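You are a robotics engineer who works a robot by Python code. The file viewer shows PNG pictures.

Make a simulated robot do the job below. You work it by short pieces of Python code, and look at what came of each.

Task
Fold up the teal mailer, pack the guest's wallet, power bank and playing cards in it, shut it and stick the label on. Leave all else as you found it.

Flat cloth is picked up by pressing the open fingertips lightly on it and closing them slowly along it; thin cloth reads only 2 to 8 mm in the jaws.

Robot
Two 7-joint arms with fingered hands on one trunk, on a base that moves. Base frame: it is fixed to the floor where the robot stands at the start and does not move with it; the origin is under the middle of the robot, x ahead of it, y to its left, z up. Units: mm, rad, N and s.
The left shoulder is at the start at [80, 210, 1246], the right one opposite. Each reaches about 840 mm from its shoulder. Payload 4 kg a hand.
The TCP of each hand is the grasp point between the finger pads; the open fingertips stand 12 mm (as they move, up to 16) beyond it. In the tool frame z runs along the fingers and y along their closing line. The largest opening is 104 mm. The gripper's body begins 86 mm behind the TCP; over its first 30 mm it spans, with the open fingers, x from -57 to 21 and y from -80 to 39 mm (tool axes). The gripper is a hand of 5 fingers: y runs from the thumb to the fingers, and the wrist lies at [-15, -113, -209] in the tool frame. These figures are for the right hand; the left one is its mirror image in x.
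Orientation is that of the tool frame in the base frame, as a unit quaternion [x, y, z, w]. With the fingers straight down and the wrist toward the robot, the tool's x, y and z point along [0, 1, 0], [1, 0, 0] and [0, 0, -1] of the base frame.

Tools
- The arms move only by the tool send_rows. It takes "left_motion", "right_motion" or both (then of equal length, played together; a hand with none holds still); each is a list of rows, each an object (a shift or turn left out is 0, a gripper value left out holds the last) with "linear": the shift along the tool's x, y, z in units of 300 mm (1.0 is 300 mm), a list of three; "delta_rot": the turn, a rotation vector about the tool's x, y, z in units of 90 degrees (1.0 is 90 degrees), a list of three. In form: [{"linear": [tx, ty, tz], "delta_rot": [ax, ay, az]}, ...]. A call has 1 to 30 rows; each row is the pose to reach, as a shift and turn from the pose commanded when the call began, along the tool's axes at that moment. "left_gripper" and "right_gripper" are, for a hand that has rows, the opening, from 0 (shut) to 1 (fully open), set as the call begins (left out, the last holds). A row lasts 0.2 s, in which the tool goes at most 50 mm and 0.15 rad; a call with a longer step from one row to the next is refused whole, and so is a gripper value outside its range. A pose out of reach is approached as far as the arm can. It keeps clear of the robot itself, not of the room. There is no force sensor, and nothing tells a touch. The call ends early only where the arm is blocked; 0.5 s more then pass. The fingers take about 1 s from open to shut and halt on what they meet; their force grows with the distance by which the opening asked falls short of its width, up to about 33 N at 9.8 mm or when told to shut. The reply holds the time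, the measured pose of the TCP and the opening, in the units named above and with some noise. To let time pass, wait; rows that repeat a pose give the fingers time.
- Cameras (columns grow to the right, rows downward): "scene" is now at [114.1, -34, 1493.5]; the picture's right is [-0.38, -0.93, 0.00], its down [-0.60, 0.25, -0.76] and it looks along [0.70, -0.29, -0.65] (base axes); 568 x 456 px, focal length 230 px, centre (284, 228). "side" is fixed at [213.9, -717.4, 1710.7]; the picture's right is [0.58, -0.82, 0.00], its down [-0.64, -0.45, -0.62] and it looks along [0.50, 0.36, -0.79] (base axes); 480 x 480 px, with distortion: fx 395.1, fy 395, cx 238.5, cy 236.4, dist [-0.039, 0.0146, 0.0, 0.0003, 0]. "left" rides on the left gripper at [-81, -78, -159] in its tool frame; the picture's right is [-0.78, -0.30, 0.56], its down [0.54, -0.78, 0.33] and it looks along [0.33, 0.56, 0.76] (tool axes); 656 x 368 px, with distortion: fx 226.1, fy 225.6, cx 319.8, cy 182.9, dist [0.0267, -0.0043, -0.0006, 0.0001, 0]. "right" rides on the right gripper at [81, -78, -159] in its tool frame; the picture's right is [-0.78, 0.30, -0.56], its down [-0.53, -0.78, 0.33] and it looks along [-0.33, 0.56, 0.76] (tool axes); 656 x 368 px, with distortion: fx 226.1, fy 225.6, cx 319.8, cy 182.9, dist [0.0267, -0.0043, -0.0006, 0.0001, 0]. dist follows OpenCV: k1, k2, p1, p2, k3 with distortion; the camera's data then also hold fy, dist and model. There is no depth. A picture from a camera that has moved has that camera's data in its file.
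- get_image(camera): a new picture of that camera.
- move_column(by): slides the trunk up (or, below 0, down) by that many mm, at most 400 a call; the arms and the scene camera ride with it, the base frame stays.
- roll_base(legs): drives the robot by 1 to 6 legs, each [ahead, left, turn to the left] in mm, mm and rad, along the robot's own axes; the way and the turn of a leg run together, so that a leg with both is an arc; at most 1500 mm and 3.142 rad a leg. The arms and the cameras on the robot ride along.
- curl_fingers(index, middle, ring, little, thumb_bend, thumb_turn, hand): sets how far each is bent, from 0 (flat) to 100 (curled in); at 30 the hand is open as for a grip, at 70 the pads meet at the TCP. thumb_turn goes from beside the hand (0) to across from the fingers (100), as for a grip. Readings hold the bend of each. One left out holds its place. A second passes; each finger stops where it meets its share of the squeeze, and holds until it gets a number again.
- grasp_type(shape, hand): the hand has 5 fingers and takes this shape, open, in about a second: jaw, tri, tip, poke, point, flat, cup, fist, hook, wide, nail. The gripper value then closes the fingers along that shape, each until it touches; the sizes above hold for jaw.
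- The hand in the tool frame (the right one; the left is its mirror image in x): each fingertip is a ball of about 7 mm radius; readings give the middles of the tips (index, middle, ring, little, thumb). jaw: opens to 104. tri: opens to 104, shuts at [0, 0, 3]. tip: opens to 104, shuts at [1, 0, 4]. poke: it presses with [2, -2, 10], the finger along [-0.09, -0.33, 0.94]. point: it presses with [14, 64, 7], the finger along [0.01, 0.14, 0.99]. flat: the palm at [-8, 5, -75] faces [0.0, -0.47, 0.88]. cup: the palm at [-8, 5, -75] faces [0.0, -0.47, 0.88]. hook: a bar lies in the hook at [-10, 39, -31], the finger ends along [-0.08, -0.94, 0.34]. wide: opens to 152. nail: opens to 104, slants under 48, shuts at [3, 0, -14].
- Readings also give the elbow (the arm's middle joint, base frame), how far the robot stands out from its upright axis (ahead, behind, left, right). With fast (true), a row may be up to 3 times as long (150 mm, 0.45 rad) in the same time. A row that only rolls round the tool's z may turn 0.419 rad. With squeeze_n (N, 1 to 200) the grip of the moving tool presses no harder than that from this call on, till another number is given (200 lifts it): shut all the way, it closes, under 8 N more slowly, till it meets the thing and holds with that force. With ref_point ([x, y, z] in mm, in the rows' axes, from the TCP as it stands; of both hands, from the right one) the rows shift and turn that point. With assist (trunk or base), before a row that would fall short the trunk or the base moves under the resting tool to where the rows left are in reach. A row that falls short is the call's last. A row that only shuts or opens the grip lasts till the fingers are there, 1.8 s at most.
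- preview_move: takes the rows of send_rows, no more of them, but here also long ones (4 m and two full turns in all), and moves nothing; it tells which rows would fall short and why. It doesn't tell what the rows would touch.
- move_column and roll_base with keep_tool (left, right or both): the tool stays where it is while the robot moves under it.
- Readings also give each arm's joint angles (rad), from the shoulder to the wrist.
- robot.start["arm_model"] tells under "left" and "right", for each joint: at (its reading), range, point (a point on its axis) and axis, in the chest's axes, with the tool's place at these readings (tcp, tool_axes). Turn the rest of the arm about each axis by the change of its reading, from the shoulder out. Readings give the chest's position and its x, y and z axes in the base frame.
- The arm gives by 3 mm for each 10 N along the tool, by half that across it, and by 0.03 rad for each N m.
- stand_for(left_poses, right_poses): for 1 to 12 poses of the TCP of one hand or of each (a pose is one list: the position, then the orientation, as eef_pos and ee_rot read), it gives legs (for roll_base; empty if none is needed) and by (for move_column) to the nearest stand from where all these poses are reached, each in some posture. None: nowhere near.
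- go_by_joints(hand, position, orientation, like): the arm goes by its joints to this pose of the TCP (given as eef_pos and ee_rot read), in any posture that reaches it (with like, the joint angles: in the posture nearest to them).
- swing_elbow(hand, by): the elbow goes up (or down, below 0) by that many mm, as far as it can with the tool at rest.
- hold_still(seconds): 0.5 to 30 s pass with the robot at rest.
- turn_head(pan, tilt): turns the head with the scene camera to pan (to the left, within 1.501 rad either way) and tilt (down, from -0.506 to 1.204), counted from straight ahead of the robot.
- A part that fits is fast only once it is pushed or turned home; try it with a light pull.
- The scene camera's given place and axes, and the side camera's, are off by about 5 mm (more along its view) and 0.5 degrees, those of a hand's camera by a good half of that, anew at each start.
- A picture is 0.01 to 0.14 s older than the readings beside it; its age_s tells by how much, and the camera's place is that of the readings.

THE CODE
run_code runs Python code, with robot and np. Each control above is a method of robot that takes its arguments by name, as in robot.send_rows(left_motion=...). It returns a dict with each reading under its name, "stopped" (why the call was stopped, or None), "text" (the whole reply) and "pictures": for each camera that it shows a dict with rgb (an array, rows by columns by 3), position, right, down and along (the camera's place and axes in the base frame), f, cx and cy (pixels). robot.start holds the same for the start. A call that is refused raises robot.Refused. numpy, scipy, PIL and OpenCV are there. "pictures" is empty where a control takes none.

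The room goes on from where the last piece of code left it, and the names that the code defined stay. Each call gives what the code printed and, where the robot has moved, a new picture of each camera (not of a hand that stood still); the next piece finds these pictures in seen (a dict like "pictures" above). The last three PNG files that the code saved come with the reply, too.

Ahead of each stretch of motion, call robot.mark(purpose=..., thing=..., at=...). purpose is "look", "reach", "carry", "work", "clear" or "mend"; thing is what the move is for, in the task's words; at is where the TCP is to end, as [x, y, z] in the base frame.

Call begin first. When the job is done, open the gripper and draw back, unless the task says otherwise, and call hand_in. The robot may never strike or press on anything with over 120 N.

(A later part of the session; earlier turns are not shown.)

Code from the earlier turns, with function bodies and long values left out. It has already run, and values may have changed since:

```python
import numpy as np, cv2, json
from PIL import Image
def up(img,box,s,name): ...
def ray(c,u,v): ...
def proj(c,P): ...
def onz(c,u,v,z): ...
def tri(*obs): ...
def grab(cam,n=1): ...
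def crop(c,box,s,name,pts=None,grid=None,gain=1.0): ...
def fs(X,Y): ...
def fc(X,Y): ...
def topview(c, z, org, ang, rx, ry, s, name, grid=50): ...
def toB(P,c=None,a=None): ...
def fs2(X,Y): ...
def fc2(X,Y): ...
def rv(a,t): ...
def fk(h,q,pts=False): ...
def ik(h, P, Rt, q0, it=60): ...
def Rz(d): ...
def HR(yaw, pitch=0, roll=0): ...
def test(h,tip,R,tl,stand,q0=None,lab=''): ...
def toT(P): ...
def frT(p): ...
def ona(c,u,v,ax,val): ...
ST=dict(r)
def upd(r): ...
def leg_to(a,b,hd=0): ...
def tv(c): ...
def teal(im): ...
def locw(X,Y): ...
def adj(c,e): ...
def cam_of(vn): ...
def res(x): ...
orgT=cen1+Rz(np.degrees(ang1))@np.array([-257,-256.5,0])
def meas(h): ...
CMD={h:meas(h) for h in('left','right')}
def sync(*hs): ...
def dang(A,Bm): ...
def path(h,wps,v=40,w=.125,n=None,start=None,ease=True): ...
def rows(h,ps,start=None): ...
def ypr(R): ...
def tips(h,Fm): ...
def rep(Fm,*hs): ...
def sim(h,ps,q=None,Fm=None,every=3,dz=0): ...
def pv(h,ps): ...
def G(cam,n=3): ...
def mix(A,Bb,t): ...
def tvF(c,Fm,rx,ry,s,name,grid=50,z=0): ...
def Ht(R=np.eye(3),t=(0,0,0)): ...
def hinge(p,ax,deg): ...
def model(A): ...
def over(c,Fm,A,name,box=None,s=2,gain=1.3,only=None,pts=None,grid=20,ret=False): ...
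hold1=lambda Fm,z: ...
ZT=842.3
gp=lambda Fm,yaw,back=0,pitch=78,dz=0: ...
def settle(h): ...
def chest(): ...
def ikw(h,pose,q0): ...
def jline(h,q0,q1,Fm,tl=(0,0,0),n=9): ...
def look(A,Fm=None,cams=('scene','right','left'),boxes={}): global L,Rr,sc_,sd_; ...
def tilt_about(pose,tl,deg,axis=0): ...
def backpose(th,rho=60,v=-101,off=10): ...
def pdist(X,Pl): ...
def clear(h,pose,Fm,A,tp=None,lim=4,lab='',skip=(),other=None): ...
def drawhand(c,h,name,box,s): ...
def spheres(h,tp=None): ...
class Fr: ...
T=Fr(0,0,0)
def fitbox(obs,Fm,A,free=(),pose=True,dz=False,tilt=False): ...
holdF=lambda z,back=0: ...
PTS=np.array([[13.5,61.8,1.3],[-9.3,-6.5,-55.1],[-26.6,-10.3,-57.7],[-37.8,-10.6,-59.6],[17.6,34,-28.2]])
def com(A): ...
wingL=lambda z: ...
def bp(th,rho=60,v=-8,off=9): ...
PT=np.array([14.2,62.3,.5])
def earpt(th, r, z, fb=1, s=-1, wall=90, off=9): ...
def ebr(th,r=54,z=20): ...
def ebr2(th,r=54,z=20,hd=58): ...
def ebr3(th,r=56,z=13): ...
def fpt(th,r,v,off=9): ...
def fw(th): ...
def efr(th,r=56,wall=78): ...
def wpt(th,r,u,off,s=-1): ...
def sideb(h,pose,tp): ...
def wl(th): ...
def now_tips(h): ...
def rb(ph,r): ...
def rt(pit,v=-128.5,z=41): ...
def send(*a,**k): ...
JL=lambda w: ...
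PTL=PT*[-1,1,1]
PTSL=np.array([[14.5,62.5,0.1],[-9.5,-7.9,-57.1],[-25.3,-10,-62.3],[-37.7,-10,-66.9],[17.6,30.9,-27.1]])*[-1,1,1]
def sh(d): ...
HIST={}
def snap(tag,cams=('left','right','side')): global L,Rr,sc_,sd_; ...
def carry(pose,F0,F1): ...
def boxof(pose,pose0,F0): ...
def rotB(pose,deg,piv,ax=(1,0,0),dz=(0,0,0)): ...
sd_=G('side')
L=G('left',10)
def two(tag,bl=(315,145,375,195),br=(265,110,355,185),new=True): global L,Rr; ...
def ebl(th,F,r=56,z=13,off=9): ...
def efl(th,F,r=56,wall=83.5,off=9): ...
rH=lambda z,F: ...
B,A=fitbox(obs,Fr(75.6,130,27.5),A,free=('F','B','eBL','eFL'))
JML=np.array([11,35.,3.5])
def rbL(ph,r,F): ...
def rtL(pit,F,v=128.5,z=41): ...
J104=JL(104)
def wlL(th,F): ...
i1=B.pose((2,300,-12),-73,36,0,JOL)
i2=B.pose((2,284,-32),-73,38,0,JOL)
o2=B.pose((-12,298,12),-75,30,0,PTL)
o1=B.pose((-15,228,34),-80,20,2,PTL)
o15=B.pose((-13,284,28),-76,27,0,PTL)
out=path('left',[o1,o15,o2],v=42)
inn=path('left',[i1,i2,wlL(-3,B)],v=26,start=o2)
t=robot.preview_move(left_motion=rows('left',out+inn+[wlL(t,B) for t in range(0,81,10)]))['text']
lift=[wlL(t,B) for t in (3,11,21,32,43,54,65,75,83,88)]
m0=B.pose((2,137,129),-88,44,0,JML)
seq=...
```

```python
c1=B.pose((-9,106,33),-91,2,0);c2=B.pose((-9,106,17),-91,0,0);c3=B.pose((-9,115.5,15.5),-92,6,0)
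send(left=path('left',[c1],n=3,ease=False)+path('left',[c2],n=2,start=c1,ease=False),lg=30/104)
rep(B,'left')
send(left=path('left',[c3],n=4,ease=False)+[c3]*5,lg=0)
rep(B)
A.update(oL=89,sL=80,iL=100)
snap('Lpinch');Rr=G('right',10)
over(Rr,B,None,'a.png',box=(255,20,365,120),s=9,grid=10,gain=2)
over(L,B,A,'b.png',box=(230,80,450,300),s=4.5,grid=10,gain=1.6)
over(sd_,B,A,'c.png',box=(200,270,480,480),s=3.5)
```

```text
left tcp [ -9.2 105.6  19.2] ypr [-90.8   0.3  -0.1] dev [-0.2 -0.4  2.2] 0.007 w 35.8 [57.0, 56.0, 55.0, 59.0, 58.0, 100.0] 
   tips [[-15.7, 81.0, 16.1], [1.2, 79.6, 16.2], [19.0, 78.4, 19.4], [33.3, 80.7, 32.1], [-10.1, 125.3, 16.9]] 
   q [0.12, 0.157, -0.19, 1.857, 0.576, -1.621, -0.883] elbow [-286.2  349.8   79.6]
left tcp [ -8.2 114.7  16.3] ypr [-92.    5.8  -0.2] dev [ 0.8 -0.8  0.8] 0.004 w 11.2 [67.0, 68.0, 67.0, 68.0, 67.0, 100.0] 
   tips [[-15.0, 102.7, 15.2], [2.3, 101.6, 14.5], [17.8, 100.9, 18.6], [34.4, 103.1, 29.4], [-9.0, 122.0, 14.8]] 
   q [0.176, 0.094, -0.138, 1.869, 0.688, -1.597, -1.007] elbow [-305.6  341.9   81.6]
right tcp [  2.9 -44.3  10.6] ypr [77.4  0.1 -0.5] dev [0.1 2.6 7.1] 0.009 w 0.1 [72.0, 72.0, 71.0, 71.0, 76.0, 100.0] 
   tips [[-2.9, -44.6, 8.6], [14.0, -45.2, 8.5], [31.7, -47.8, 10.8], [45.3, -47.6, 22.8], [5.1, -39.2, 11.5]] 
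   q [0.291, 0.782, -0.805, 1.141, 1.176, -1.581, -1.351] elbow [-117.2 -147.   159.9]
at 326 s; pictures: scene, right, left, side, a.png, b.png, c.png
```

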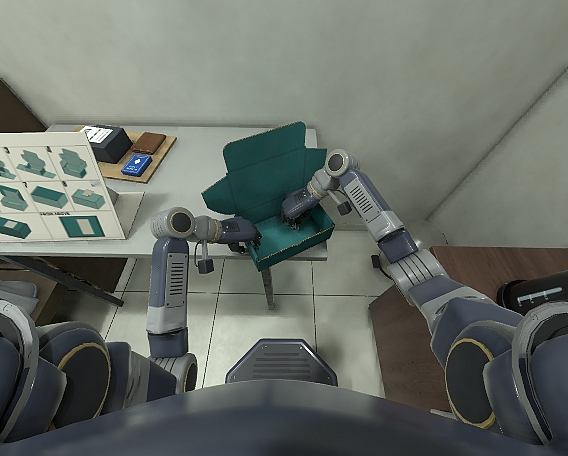

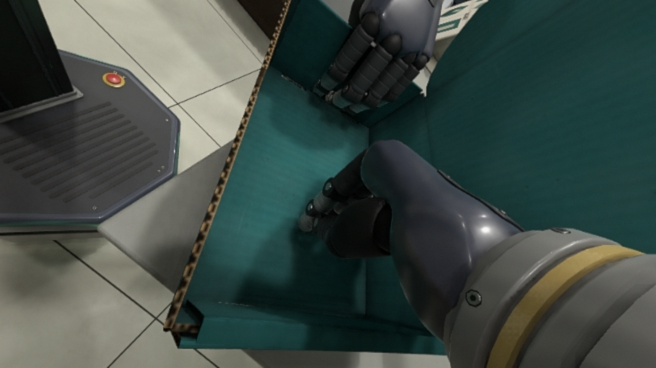

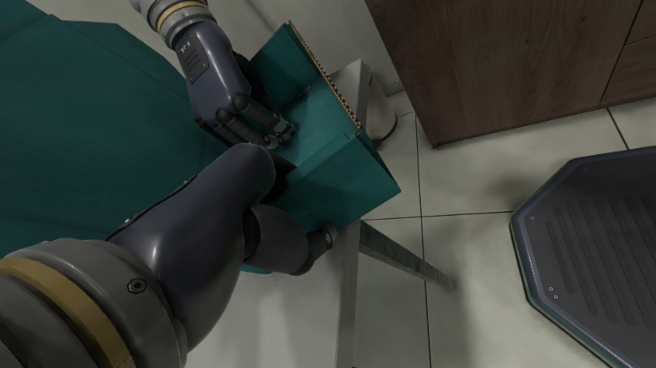

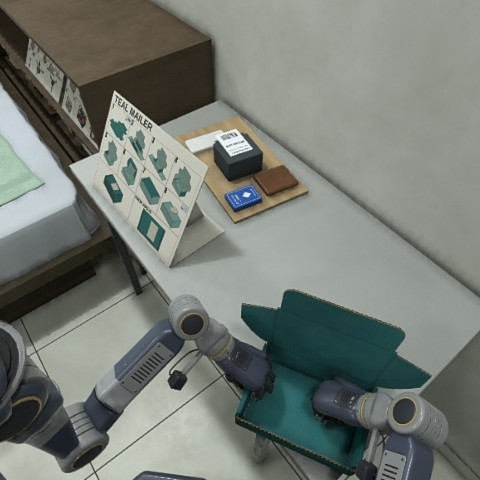

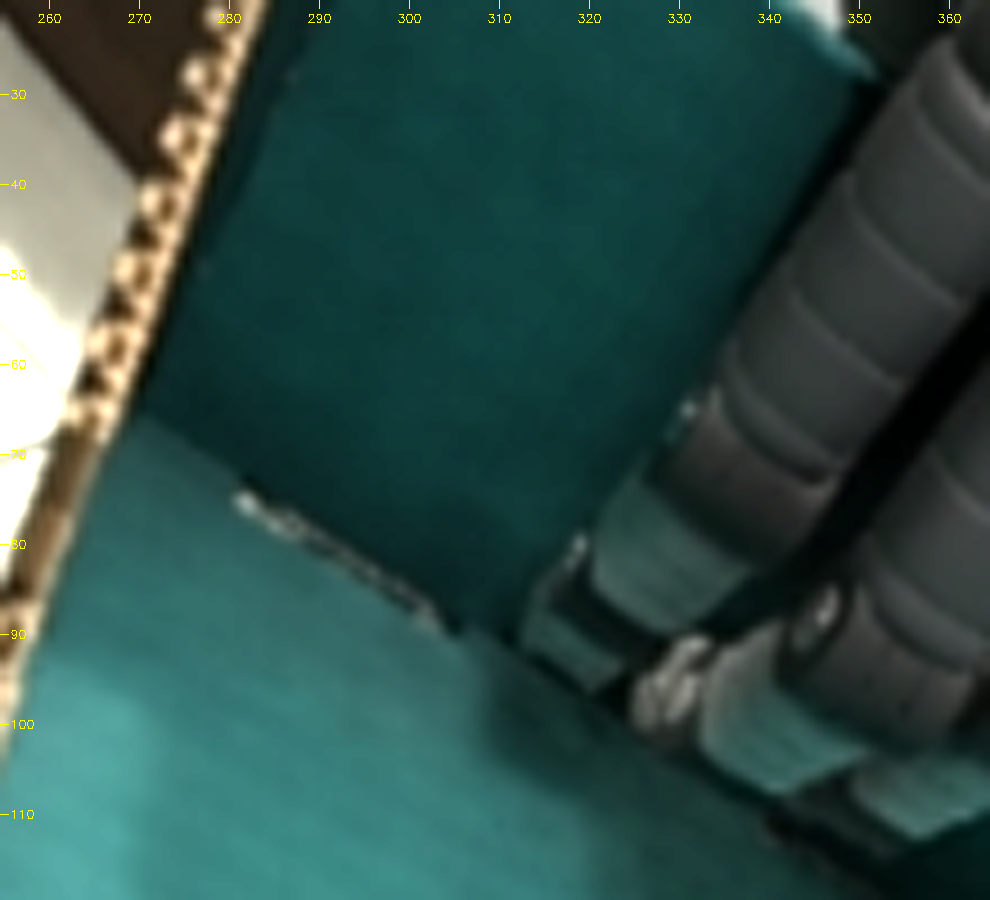

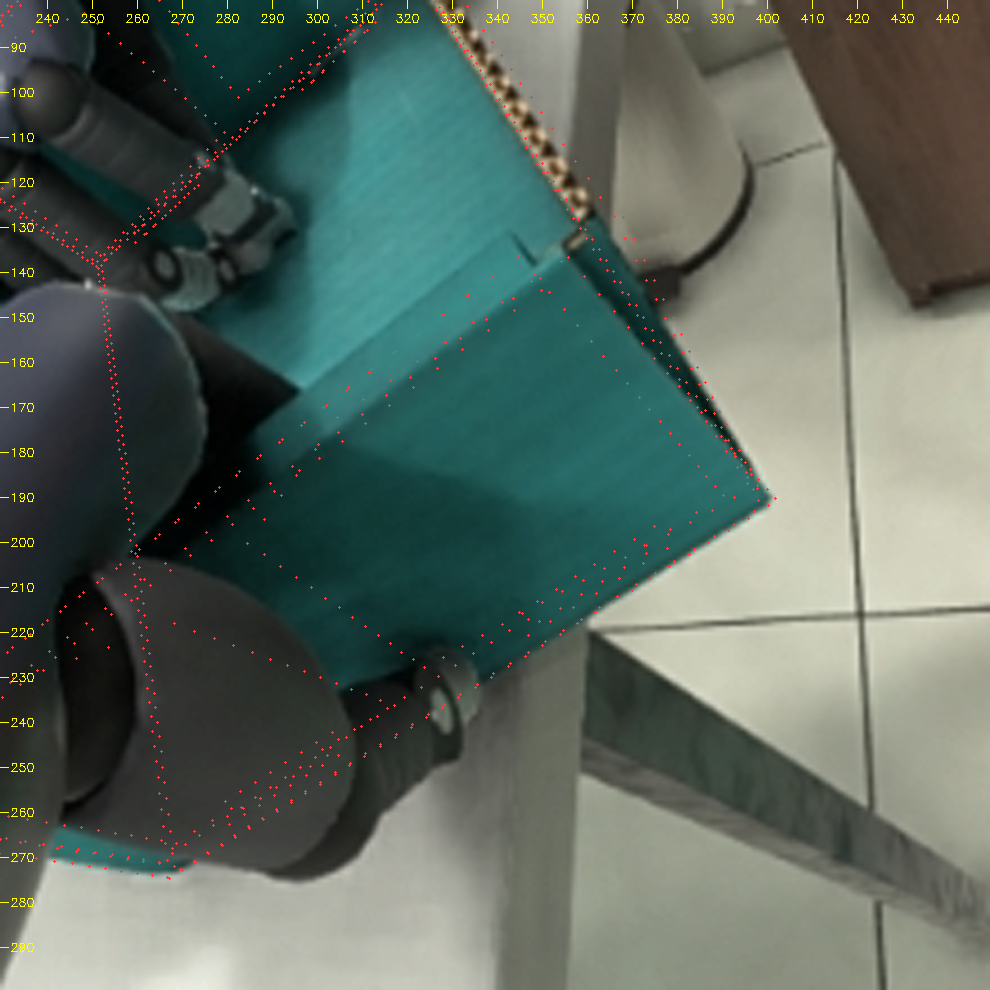

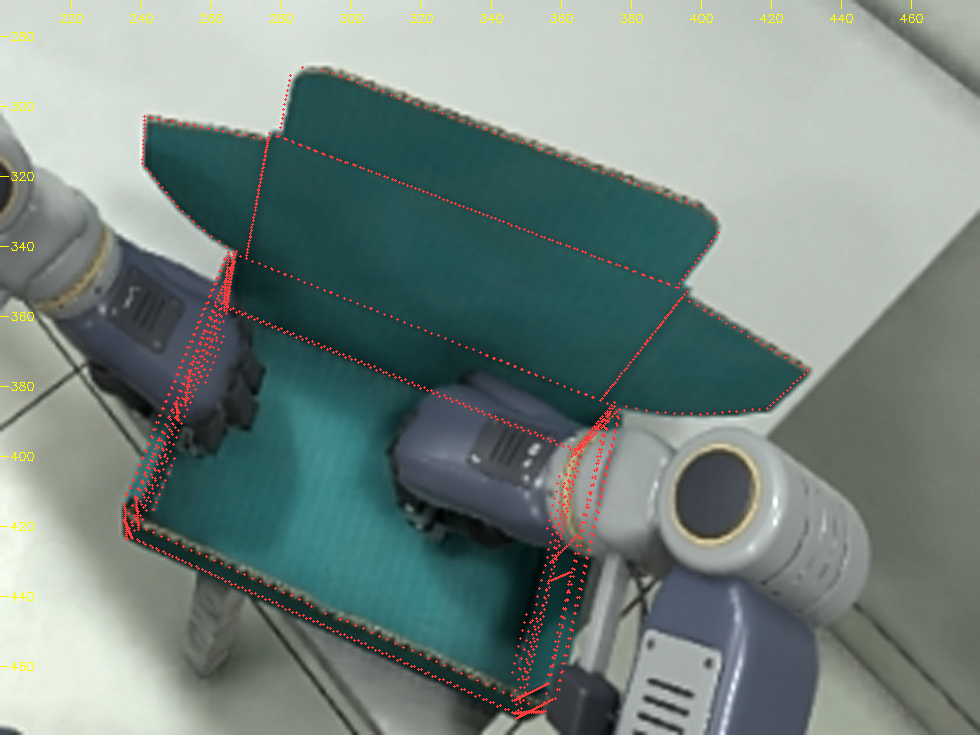

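```python
sd_=G('side',10);sc_=G('scene',10);HIST['goods']={'side':sd_,'scene':sc_}
over(sd_,B,None,'a.png',box=(170,100,320,235),s=7,grid=10,gain=1.0)
over(sc_,B,None,'b.png',box=(60,110,190,200),s=8,grid=10,gain=1.1)
print(orgT,ST['robot x, y, heading'],ST['chest position'])
for n,p in dict(wallet=(1020,-290,860),cards=(900,-240,860),pb=(1040,20,860),label=(1000,-100,920)).items(): print(n,T.l(np.array(p,float)))
print(T.l(sd_['position']),T.l(sc_['position']))
```

```text
[ 364.7 -808.   842.3] [26.0, -571.6, -0.275] [26.1, -573.6, 1223.7]
wallet [485.6 679.6  17.7]
cards [356.5 694.3  17.7]
pb [418.8 983.   17.7]
label [413.7 856.6  77.7]
[-169.4   45.5  867. ] [-293.2  128.3  608.4]
at 326 s; pictures: a.png, b.png
```

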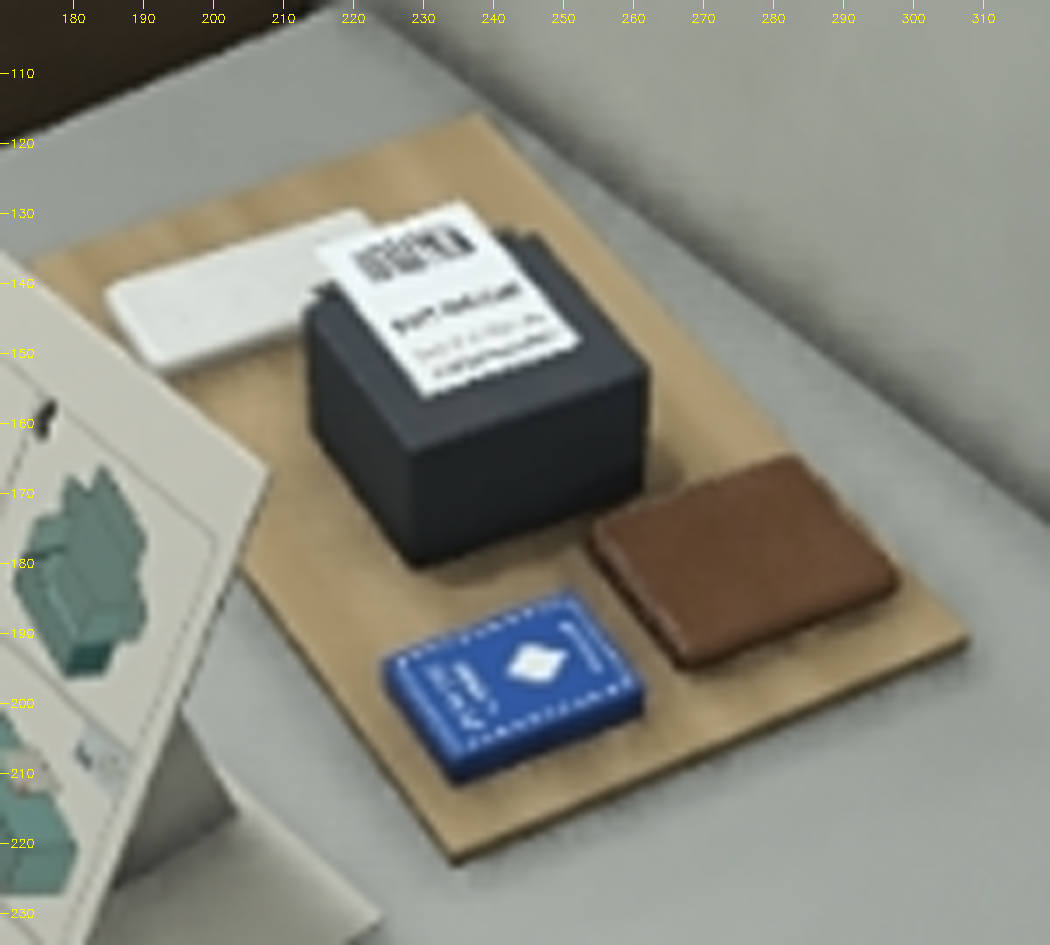

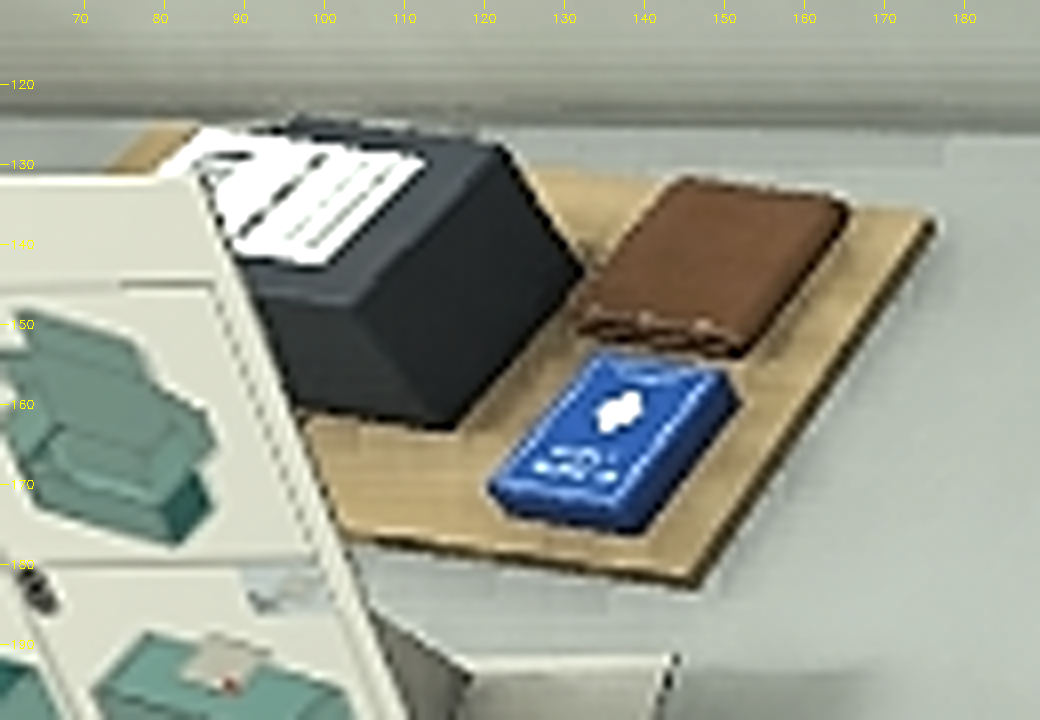

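```python
prs=dict(cFL=((224.7,194.5),(120.3,170)),cBL=((250.5,183.7),(133.5,153)),cBR=((261.5,196.5),(150,155)),cFR=((234.5,208.5),(137,172.5)),
wFL=((253.5,174.5),(131.5,148.5)),wBL=((282.5,164.3),(144.5,131.5)),wBR=((298,181),(165.5,134)),wFR=((268,192.5),(153,151.5)),
pBR=((262.3,152.5),(122,127.5)),pFR=((229,163.7),(104,147.5)),pFRb=((229.3,181),(116,163)),pBRb=((261.5,170),(132.5,143.5)),pBL=((246,132.5),(97,124)),
lBL=((235.3,128.3),(84.5,125.3)),lBR=((252.5,148.5),(112.7,129.3)),lFR=((230.5,156.3),(100,142.5)),tFR=((235,222.5),(146.5,182)),tBR=((308,190.5),(176.5,137)),cardTR=((208,166.5),(84,131.5)))
for k,(a,b) in prs.items():
    X,e=tri((sd_,*a),(sc_,*b));print(k,T.l(X).round(0),e)
for k,(p,z) in dict(pbFL=((184,141),18),pbBL=((221,129),18),pbFR=((192.5,151.5),18),lFL=((214.3,135),72),tBL=((238,115.5),3)).items():
    print(k,T.l(onz(sd_,*p,ZT+z)).round())
```

```text
cFL [304. 703.  34.] [1.0, 1.0]
cBL [390. 688.  37.] [0.0, 0.0]
cBR [383. 627.  35.] [1.4, 1.4]
cFR [293. 641.  35.] [0.4, 0.4]
wFL [433. 721.  23.] [2.4, 2.4]
wBL [531. 700.  28.] [0.2, 0.2]
wBR [517. 612.  29.] [2.0, 2.0]
wFR [416. 634.  24.] [3.0, 3.0]
pBR [470. 732.  86.] [0.6, 0.6]
pFR [364. 758.  81.] [0.6, 0.6]
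pFRb [363. 756.  13.] [0.1, 0.1]
pBRb [471. 732.  16.] [1.0, 1.0]
pBL [497. 841.  82.] [0.7, 0.7]
lBL [478. 874.  88.] [0.1, 0.1]
lBR [459. 763.  87.] [0.6, 0.6]
lFR [385. 778.  85.] [0.3, 0.3]
tFR [278. 619.   4.] [0.2, 0.2]
tBR [533. 581.   4.] [1.2, 1.2]
cardTR [200. 618. 259.] [0.1, 0.1]
pbFL [ 357. 1000.   18.]
pbBL [494. 976.  18.]
pbFR [349. 937.  18.]
lFL [417. 905.  72.]
tBL [ 604. 1018.    3.]
at 326 s; pictures: none, as the robot has not moved
```

```python
print(robot.start['text'][:2500])
c=HIST['turned2']['right'];over(c,B,None,'a.png',s=2,grid=20)
over(sc_,B,None,'b.png',box=(0,100,420,420),s=2.6,grid=20,gain=1.3)
over(sd_,B,None,'c.png',s=2.2,grid=20,gain=1.2)
print({k:v for k,v in ST.items() if 'stand' in k or 'ahead' in k or 'out' in k})
```

```text
t: 0.0
left_eef_pos: [507.1, -12.1, 1081.1]
left_ee_rot: [0.707, 0.707, 0.0, -0.001]
left_width: 103.4
left_shape: jaw
left_bend: [30.0, 30.0, 30.0, 30.0, 30.0, 97.0]
left_fingertips: [[-5.9, 57.9, 2.9], [10.4, 58.4, 4.5], [28.5, 60.1, -0.6], [43.5, 57.3, -19.3], [-0.6, -58.8, 1.6]]
left_joint angles: [-0.546, 0.867, -0.054, 1.655, -0.326, -1.946, 0.382]
left_elbow: [267.0, 98.6, 1037.0]
right_eef_pos: [341.3, -259.0, 1006.5]
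right_ee_rot: [0.707, 0.708, -0.001, -0.001]
right_width: 103.4
right_shape: jaw
right_bend: [30.0, 30.0, 30.0, 30.0, 30.0, 97.0]
right_fingertips: [[6.3, 58.3, 2.4], [-11.7, 58.6, 4.8], [-28.3, 59.3, -0.2], [-42.1, 56.9, -18.9], [-0.5, -59.2, 2.0]]
right_joint angles: [0.079, 0.162, 0.342, 2.466, 0.222, -2.012, -0.274]
right_elbow: [108.6, -206.4, 946.4]
trunk travel left (down, up): [-621.0, 219.0]
robot x, y, heading: [-2.5, -1.2, -0.001]
stands out: [584.0, 270.0, 298.0, 321.0]
chest position: [1.7, -1.2, 1245.3]
chest axes: [[1.0, 0.0, -0.0021], [0.0, 1.0, 0.0007], [0.0021, -0.0007, 1.0]]
head pan, tilt: [-0.387, 0.707]
{'stands out': [584.0, 270.0, 286.0, 353.0], "left joints allow a turn about the tool's z of": [3.142, -2.094], "right joints allow a turn about the tool's z of": [2.967, -1.745], 'right hand out of reach, approached as far as the arm can': 'row 5 (row 5: joint 4 at its end (1 is at the shoulder); short by 5.0 mm and 0.017 rad)'}
at 326 s; pictures: a.png, b.png, c.png
```

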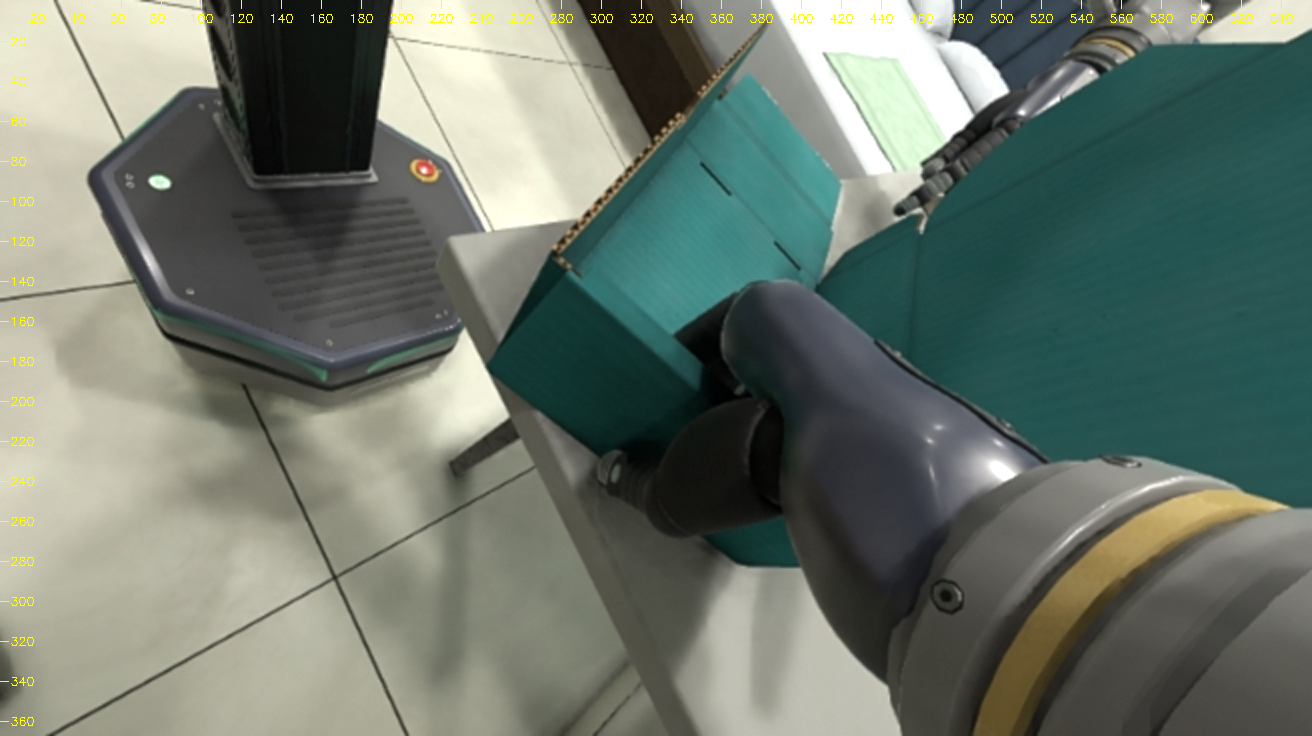

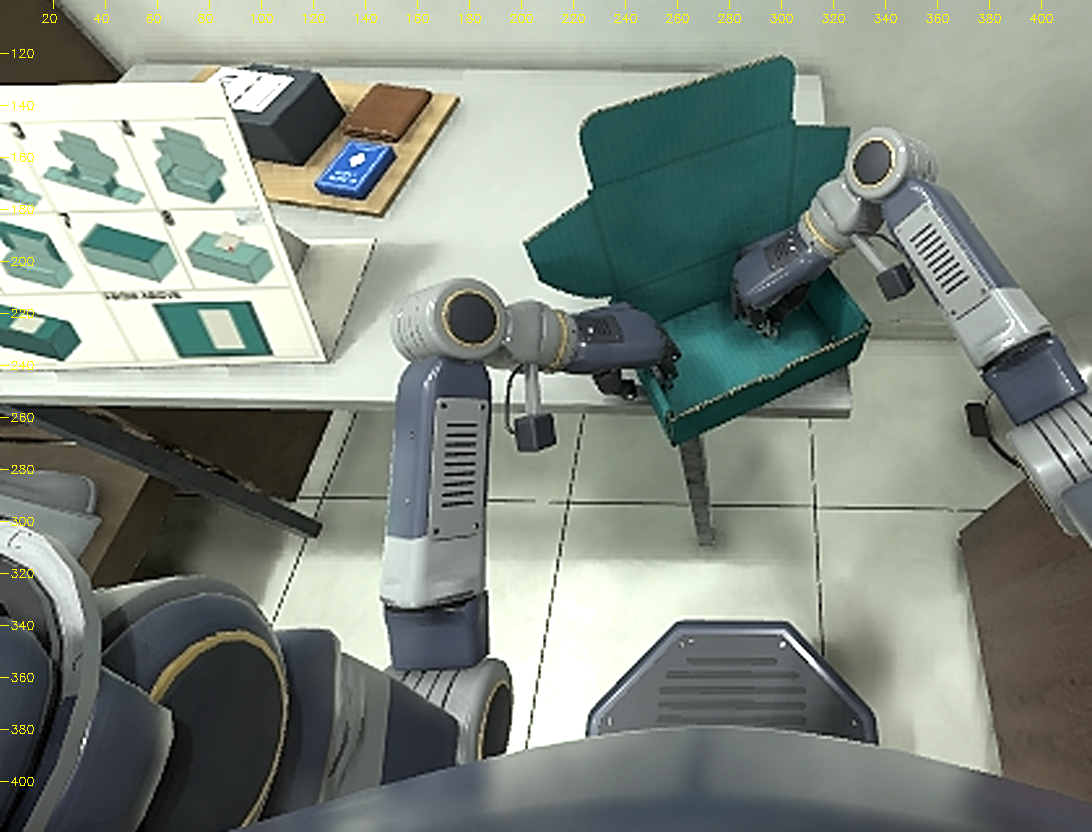

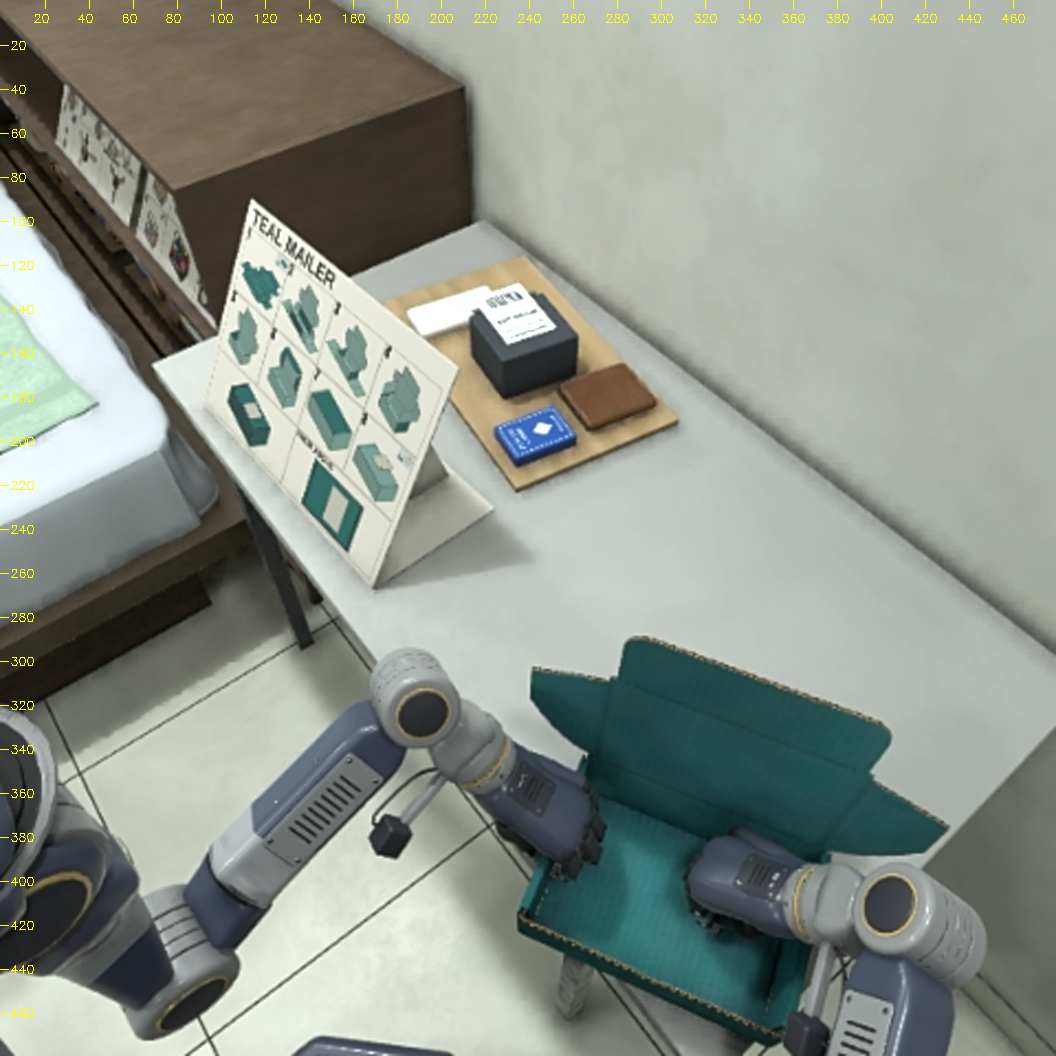

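```python
for k,(a,b) in dict(leg1=((259,461),(271,308)),leg2=((137.5,294),(122,303))).items():
    X,e=tri((sd_,*a),(sc_,*b));print(k,T.l(X).round(),e,T.l(onz(sd_,*a,0)).round(),T.l(onz(sc_,*b,0)).round())
X,e=tri((c,165,182),(sc_,337,378));print('base corner',T.l(X).round(),X[2],e);h=X[2]
X,e=tri((c,226,165),(sc_,303,338));print('base front corner',T.l(X).round(),X[2],e)
for p in ((259,338),(303,338),(225,378),(337,378)): print(T.l(onz(sc_,*p,X[2])).round(),end=' ')
print()
for p in ((125,91),(188,90),(108,57)): print('col',T.l(onz(c,*p,X[2])).round())
for p,z in (((95,274),0),((0,319),0),((110,237),280),((0,290),280),((80,196),600),((0,242),600)): print('bed',z,T.l(onz(sd_,*p,z)).round())
X,e=tri((sd_,113,91),(HIST['turned']['scene'],0,0)) if False else (None,None)
print('card TL',T.l(onz(sd_,113.5,90.5,ZT+259)).round(),'BL',T.l(onz(sd_,92,182,ZT-3)).round(),'BR',T.l(onz(sd_,170,267,ZT-3)).round(),'stand',T.l(onz(sd_,224,231,ZT-3)).round())
print(ST['trunk travel left (down, up)'])
```

```text
leg1 [  62.  197. -897.] [8.0, 8.0] [  52.  184. -842.] [  51.  202. -842.]
leg2 [  37. 1037. -719.] [1.4, 1.4] [  52. 1116. -842.] [  68. 1120. -842.]
base corner [-224.  -37. -571.] 271.0038598369657 [104.0, 104.0]
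base front corner [-125.   90. -381.] 461.5656724285846 [62.1, 62.1]
[-173.  220. -381.] [-170.   48. -381.] [-305.  333. -381.] [-300.  -70. -381.] 
col [-303.    9. -381.]
col [-298.  135. -381.]
col [-389.    9. -381.]
bed 0 [ -62. 1353. -842.]
bed 0 [-535. 1400. -842.]
bed 280 [  65. 1282. -562.]
bed 280 [-432. 1313. -562.]
bed 600 [  13. 1262. -242.]
bed 600 [-309. 1228. -242.]
card TL [ 176. 1036.  259.] BL [  30. 1033.   -3.] BR [ 52. 609.  -3.] stand [237. 618.  -3.]
[-598.0, 242.0]
at 326 s; pictures: none, as the robot has not moved
```

```python
Bn=Fr(140,170,-3)
lN=Bn.pose((-9,115,15),-92,0,0)
up1=B.pose((0,-42,60),75,0,0);up2=B.pose((-14,-35,128),62,-3,0)
p1=path('right',[up1,up2],v=42)
hov=Bn.pose((-60,110,101),12,-12,0,PT)
mid=Bn.pose((-75,45,135),48,-8,0,PT)
p2=path('right',[mid,hov],v=40,w=.135,start=up2);N=len(p2)
pl=path('left',[lN],n=7)+[lN]*(N-7)
print(N,T.l(up2[0]),ypr(T.R.T@up2[1]))
for p in p1: clear('right',p,B,A,None,lim=6)
clear('right',up2,B,A,PTS,lim=15,other=(CMD['left'],None))
for i in range(N):
    t=min(1,(i+1)/7);Bi=Fr(B.a+(Bn.a-B.a)*t,B.b+(Bn.b-B.b)*t,B.phi+(Bn.phi-B.phi)*t)
    clear('right',p2[i],Bi,A,PTS,lim=10,lab=str(i),other=(pl[i],None))
sim('right',p1+p2);sim('left',pl[:7])
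```

```text
12 [ 78.1  94.8 128. ] [90.2 -3.  -0. ]
 {}
 {}
 {}
 {}
 {}
 {}
0 {}
1 {}
2 {}
3 {}
4 {}
5 {}
6 {}
7 {}
8 {}
9 {}
10 {'idxD:other palm': 26}
11 {'idxD:other palm': 24}
0 err 0 0.00 [0.29, 0.8, -0.8, 1.16, 1.18, -1.6, -1.31] el [-118. -148.  162.] wr [141. -13. 232.]
3 err 0 0.00 [0.32, 0.86, -0.75, 1.45, 1.15, -1.71, -0.88] el [-108. -157.  175.] wr [102.  -8. 329.]
6 err 0 0.00 [0.31, 0.83, -0.76, 1.63, 1.03, -1.71, -0.54] el [-113. -153.  169.] wr [ 60.   9. 354.]
9 err 0 0.00 [0.2, 0.81, -0.81, 1.78, 0.76, -1.72, -0.02] el [-110. -131.  165.] wr [  7.  60. 365.]
12 err 0 0.00 [-0.01, 0.84, -0.85, 1.75, 0.51, -1.8, 0.49] el [-96. -89. 173.] wr [-27. 131. 366.]
15 err 0 0.00 [-0.27, 0.9, -0.84, 1.53, 0.33, -1.85, 0.94] el [-89. -29. 185.] wr [-37. 220. 347.]
16 err 0 0.00 [-0.32, 0.91, -0.83, 1.48, 0.31, -1.85, 1.0] el [-89. -18. 188.] wr [-36. 234. 343.]
0 err 0 0.00 [0.18, 0.16, -0.14, 1.79, 0.71, -1.62, -1.05] el [-287.  350.   82.] wr [-17. 363. 213.]
3 err 0 0.00 [0.21, 0.48, -0.15, 1.41, 0.77, -1.76, -1.31] el [-196.  371.  107.] wr [ 83. 386. 220.]
6 err 0 0.00 [0.21, 0.75, -0.2, 1.01, 0.8, -1.8, -1.56] el [-129.  387.  149.] wr [162. 397. 224.]
at 326 s; pictures: none, as the robot has not moved
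```

```python
robot.mark(purpose='reach',thing='top of the left side wall',at=hov[0].tolist())
send(right=p1)
upd(robot.grasp_type(shape='point',hand='right'))
send(right=p2,left=pl)
B=Bn;rep(B)
snap('Lhover');Rr=G('right',10)
over(Rr,B,A,'a.png',box=(240,100,380,240),s=7,grid=10,gain=1.8)
over(L,B,A,'b.png',box=(230,20,450,240),s=4.5,grid=10,gain=1.5)
over(sd_,B,A,'c.png',box=(200,230,480,480),s=3.5,grid=10)
```

```text
left tcp [ -7.  113.7  17.4] ypr [-92.1   0.6  -0. ] dev [ 2.  -1.3  2.4] 0.010 w 9.0 [67.0, 69.0, 70.0, 70.0, 68.0, 100.0] 
   tips [[-11.2, 102.3, 13.8], [4.5, 103.1, 15.6], [19.7, 105.0, 18.8], [34.9, 102.1, 30.8], [-7.4, 119.4, 16.1]] 
   q [0.209, 0.747, -0.194, 1.031, 0.806, -1.81, -1.56] elbow [-130.2  383.8  149.3]
right tcp [-117.1   84.8  115.5] ypr [ 12.2 -12.   -0.2] dev [-0.5  1.4  1.1] 0.006 w 96.1 [29.0, 100.0, 100.0, 100.0, 99.0, 87.0] 
   tips [[-60.7, 111.0, 103.0], [-110.5, 76.6, 172.7], [-107.6, 60.8, 177.8], [-104.8, 49.4, 183.4], [-85.5, 110.1, 135.4]] 
   q [-0.332, 0.911, -0.826, 1.482, 0.302, -1.868, 1.0] elbow [-88.9 -15.8 188.3]
at 334 s; pictures: scene, right, left, side, a.png, b.png, c.png
```

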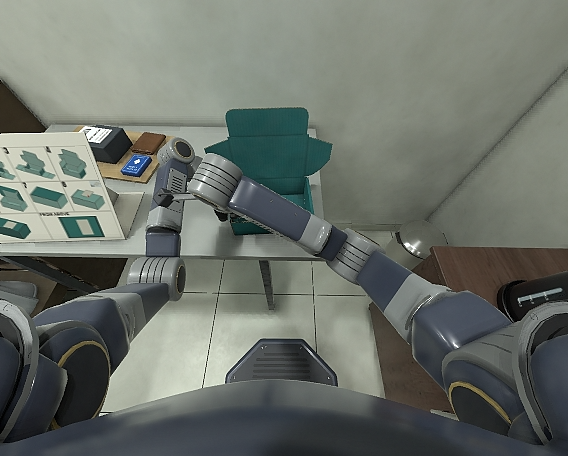

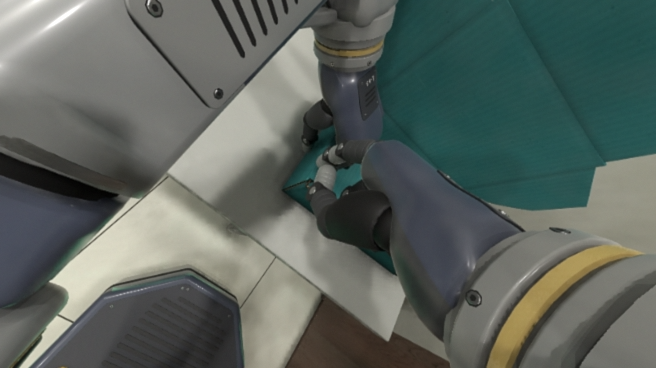

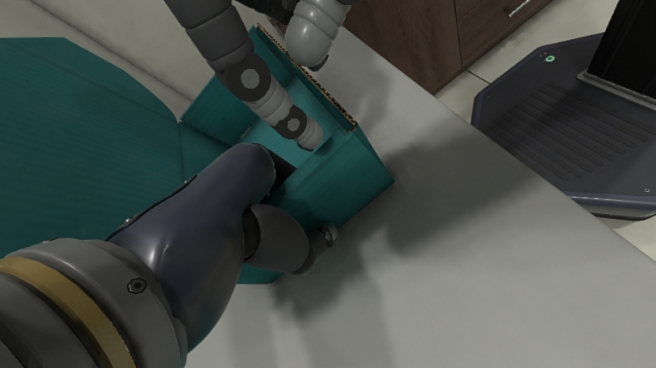

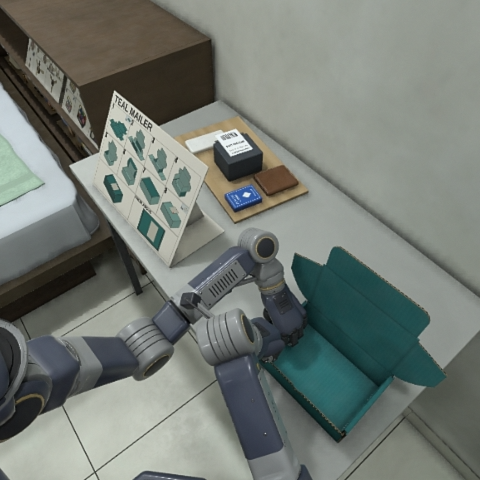

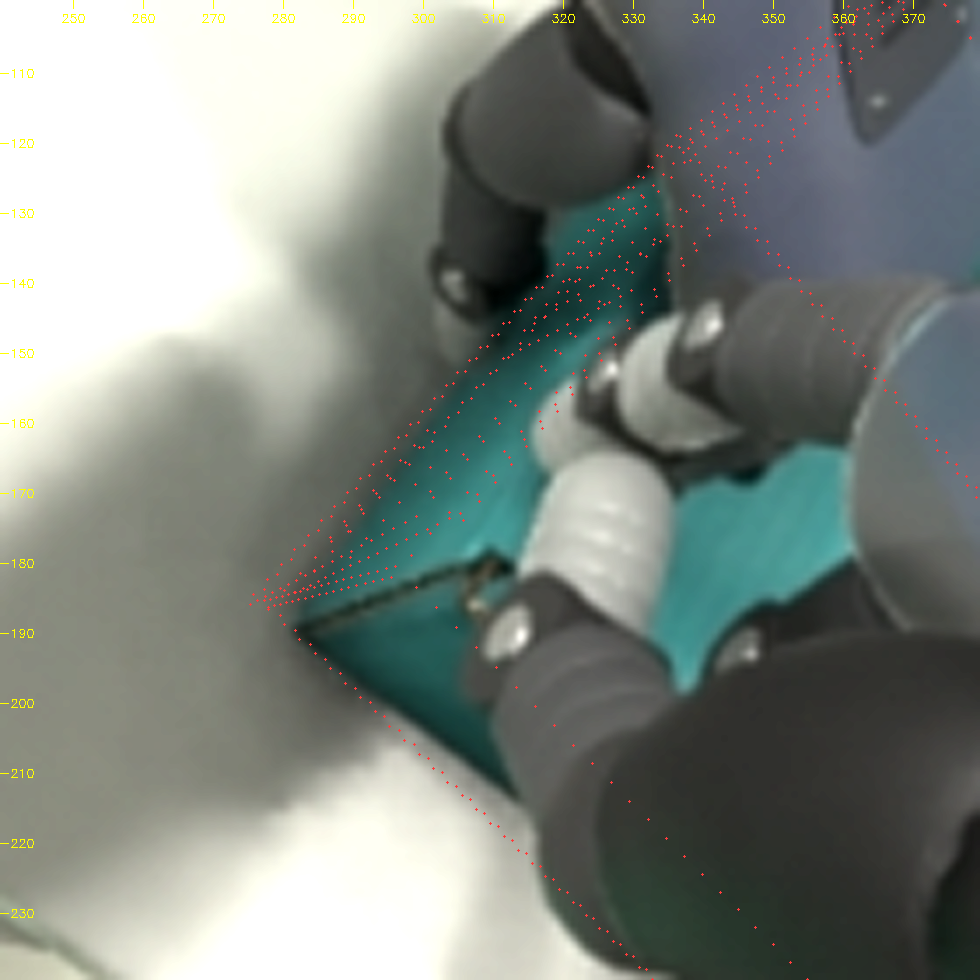

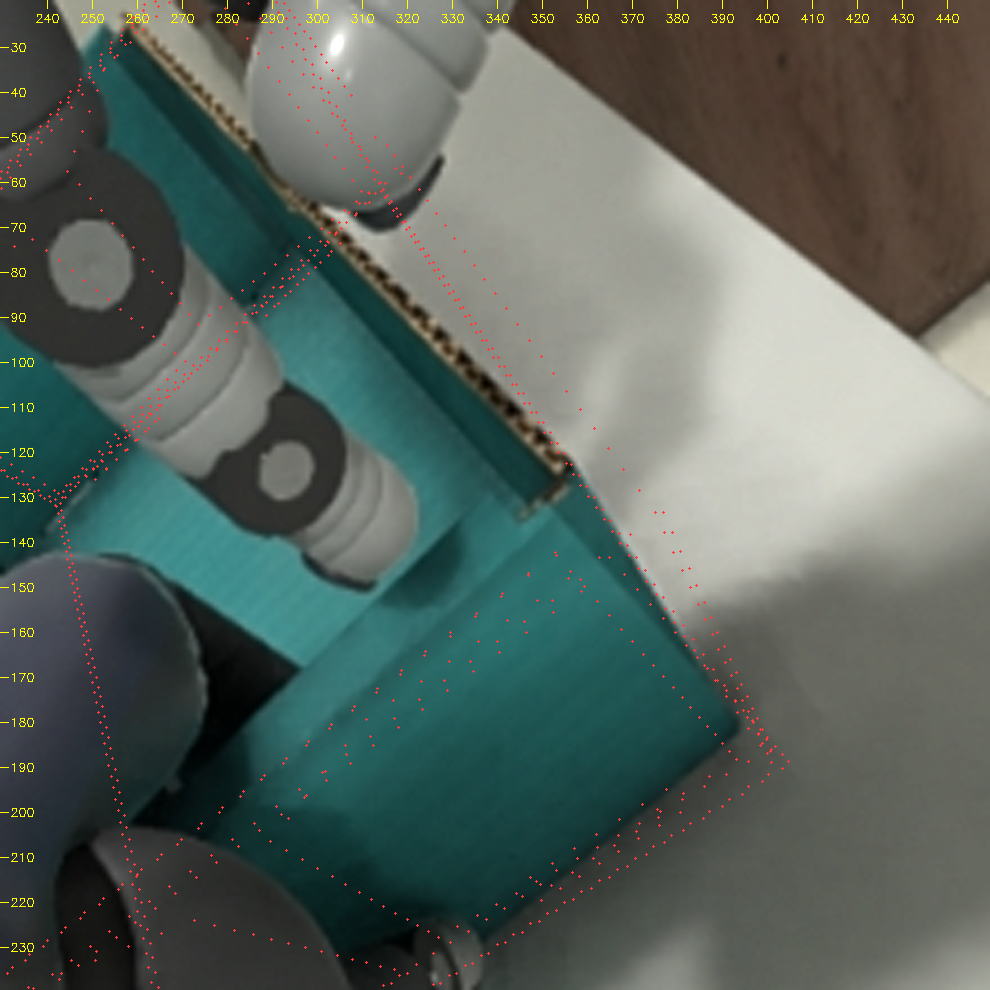

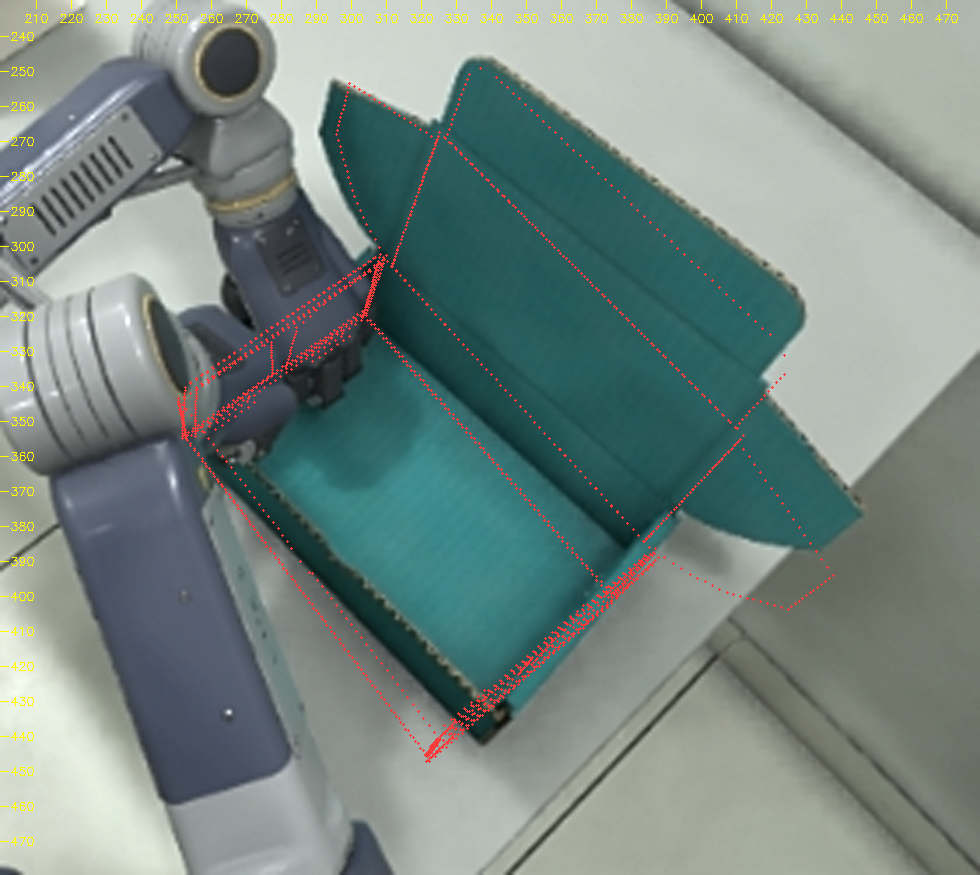

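```python
obs=[(L,(394,180.5),'base',3),(L,(355.5,123.5),'F',7),(L,(353,133.5),'oL',1),(L,(258.5,26),'F',1),(Rr,(282,189.5),'base',3),(Rr,(307.5,179),'oL',1),
(sd_,(295,252.7),'fL',5),(sd_,(446,376.5),'fR',5),(sd_,(337.5,442.5),'base',0)]
B,A=fitbox(obs,Fr(155,168,4),A,free=('F','B'));rep(B)
def twoL(tag,new=True,bl=(285,105,375,180),br=(275,140,335,190)):
    global L,Rr
    if new: L=G('left',4);Rr=G('right',10);HIST[tag]={'left':L,'right':Rr}
    pts=B.w(np.array([[-66,v,80] for v in(110,113,116,119)]+[tips('right',B)[0]]))
    a=over(Rr,B,None,'',box=br,s=12,grid=10,gain=1.5,pts=pts,ret=True);b=over(L,B,None,'',box=bl,s=8,grid=10,gain=2,pts=pts,ret=True)
    return np.hstack([a,b])
Image.fromarray(twoL('',False)).save('a.png')
print(B.l(L['position']),B.l(Rr['position']))
```

```text
Fr(156.2,167.8,4.2,z-0.0,rx0.0,ry0.0) {'F': 85.1, 'B': 88.3} res [-0.5, 0.4, 1.4, 2.3, -0.4, -1.5, -0.9, -2.0, 1.1, -0.1, 0.8, 1.0, -0.7, -0.1, 0.2, -0.4, -0.1, -1.2]
left tcp [ -8.7 117.   17.4] ypr [-99.3   0.6  -0. ] dev [ 1.9 -1.5  2.4] 0.010 w 9.0 [67.0, 69.0, 70.0, 70.0, 68.0, 100.0] 
   tips [[-14.3, 106.3, 13.8], [1.3, 105.0, 15.6], [16.7, 105.1, 18.8], [31.4, 100.3, 30.8], [-8.4, 122.7, 16.1]] 
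   q [0.209, 0.747, -0.194, 1.031, 0.806, -1.81, -1.56] elbow [-130.2  383.8  149.3]
right tcp [-121.6  102.2  115.5] ypr [  5.  -12.   -0.2] dev [-0.4  1.4  1.1] 0.006 w 96.1 [29.0, 100.0, 100.0, 100.0, 99.0, 87.0] 
   tips [[-62.3, 121.1, 103.0], [-116.0, 93.2, 172.7], [-115.2, 77.2, 177.8], [-113.8, 65.5, 183.4], [-87.1, 123.3, 135.4]] 
   q [-0.332, 0.911, -0.826, 1.482, 0.302, -1.868, 1.0] elbow [-88.9 -15.8 188.3]
[-76.3 208.6 176.6] [-172.8  179.5  286.8]
at 334 s; pictures: a.png
```

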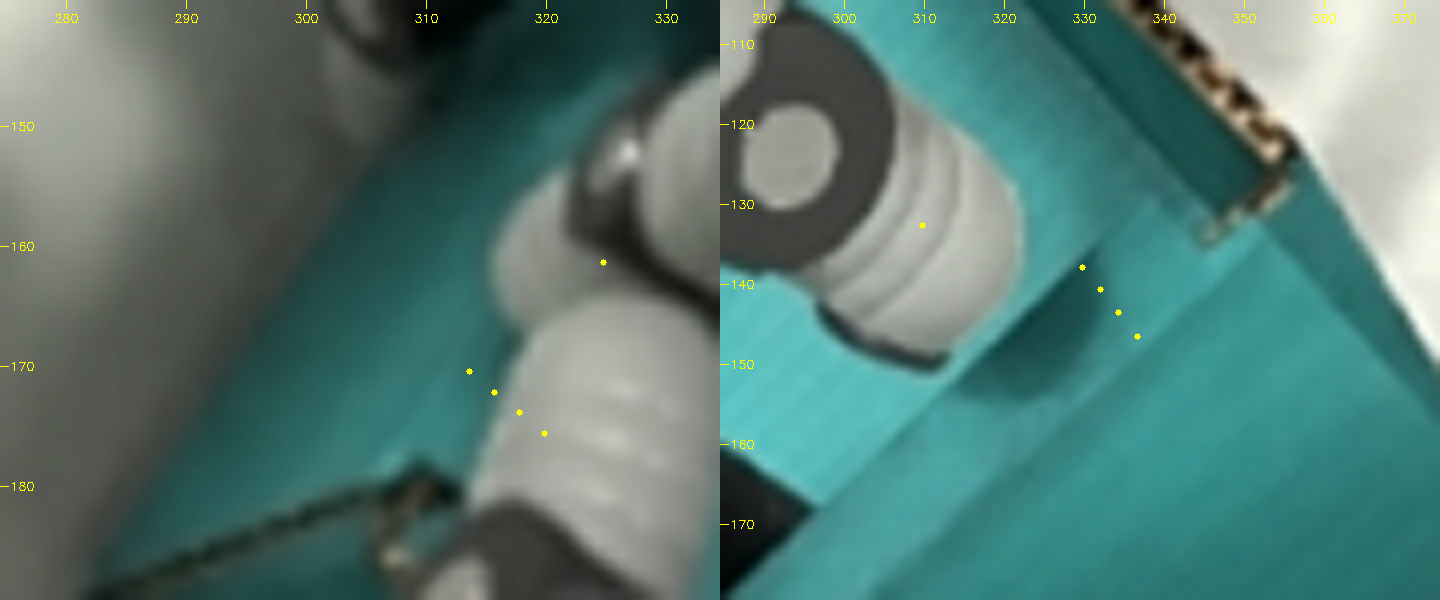

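```python
B2,A2=fitbox(obs,B,A,free=('F','B'),tilt=True)
for a,b in (((352.5,133),(307,178.3)),((346,135.3),(309.7,177.7)),((355,123.5),(307.5,186)),((394,180.5),(282,189.5))):
    X,e=tri((L,*a),(Rr,*b));print(B.l(X).round(1),e)
def hitv(c,uv,F,ax,val):
    o=F.l(c['position']);d=F.l(c['position']+ray(c,*uv))-o;return o+d*(val-o[ax])/d[ax]
print(hitv(L,(338.5,129),B,0,-73),hitv(L,(346,135.3),B,0,-73))
```

```text
Fr(155.7,168.6,4.3,z-2.0,rx0.5,ry0.9) {'F': 84.7, 'B': 88.5} res [0.6, 0.1, 1.3, 1.7, -1.2, -1.3, 0.0, -0.4, 0.5, 0.1, 1.1, 0.8, -0.0, 0.2, 0.1, -0.1, -0.5, -1.2]
[-77.8 120.3  80.2] [0.4, 0.4]
[-74.6 117.7  79.4] [0.7, 0.7]
[-82.8 114.3  77.7] [0.8, 0.8]
[-77.4 118.3   0.7] [0.6, 0.6]
[[-73.  211.9 179.9]
 [-76.3 208.6 176.6]] [[-73.  211.9 179.9]
 [-76.3 208.6 176.6]]
at 334 s; pictures: none, as the robot has not moved
```

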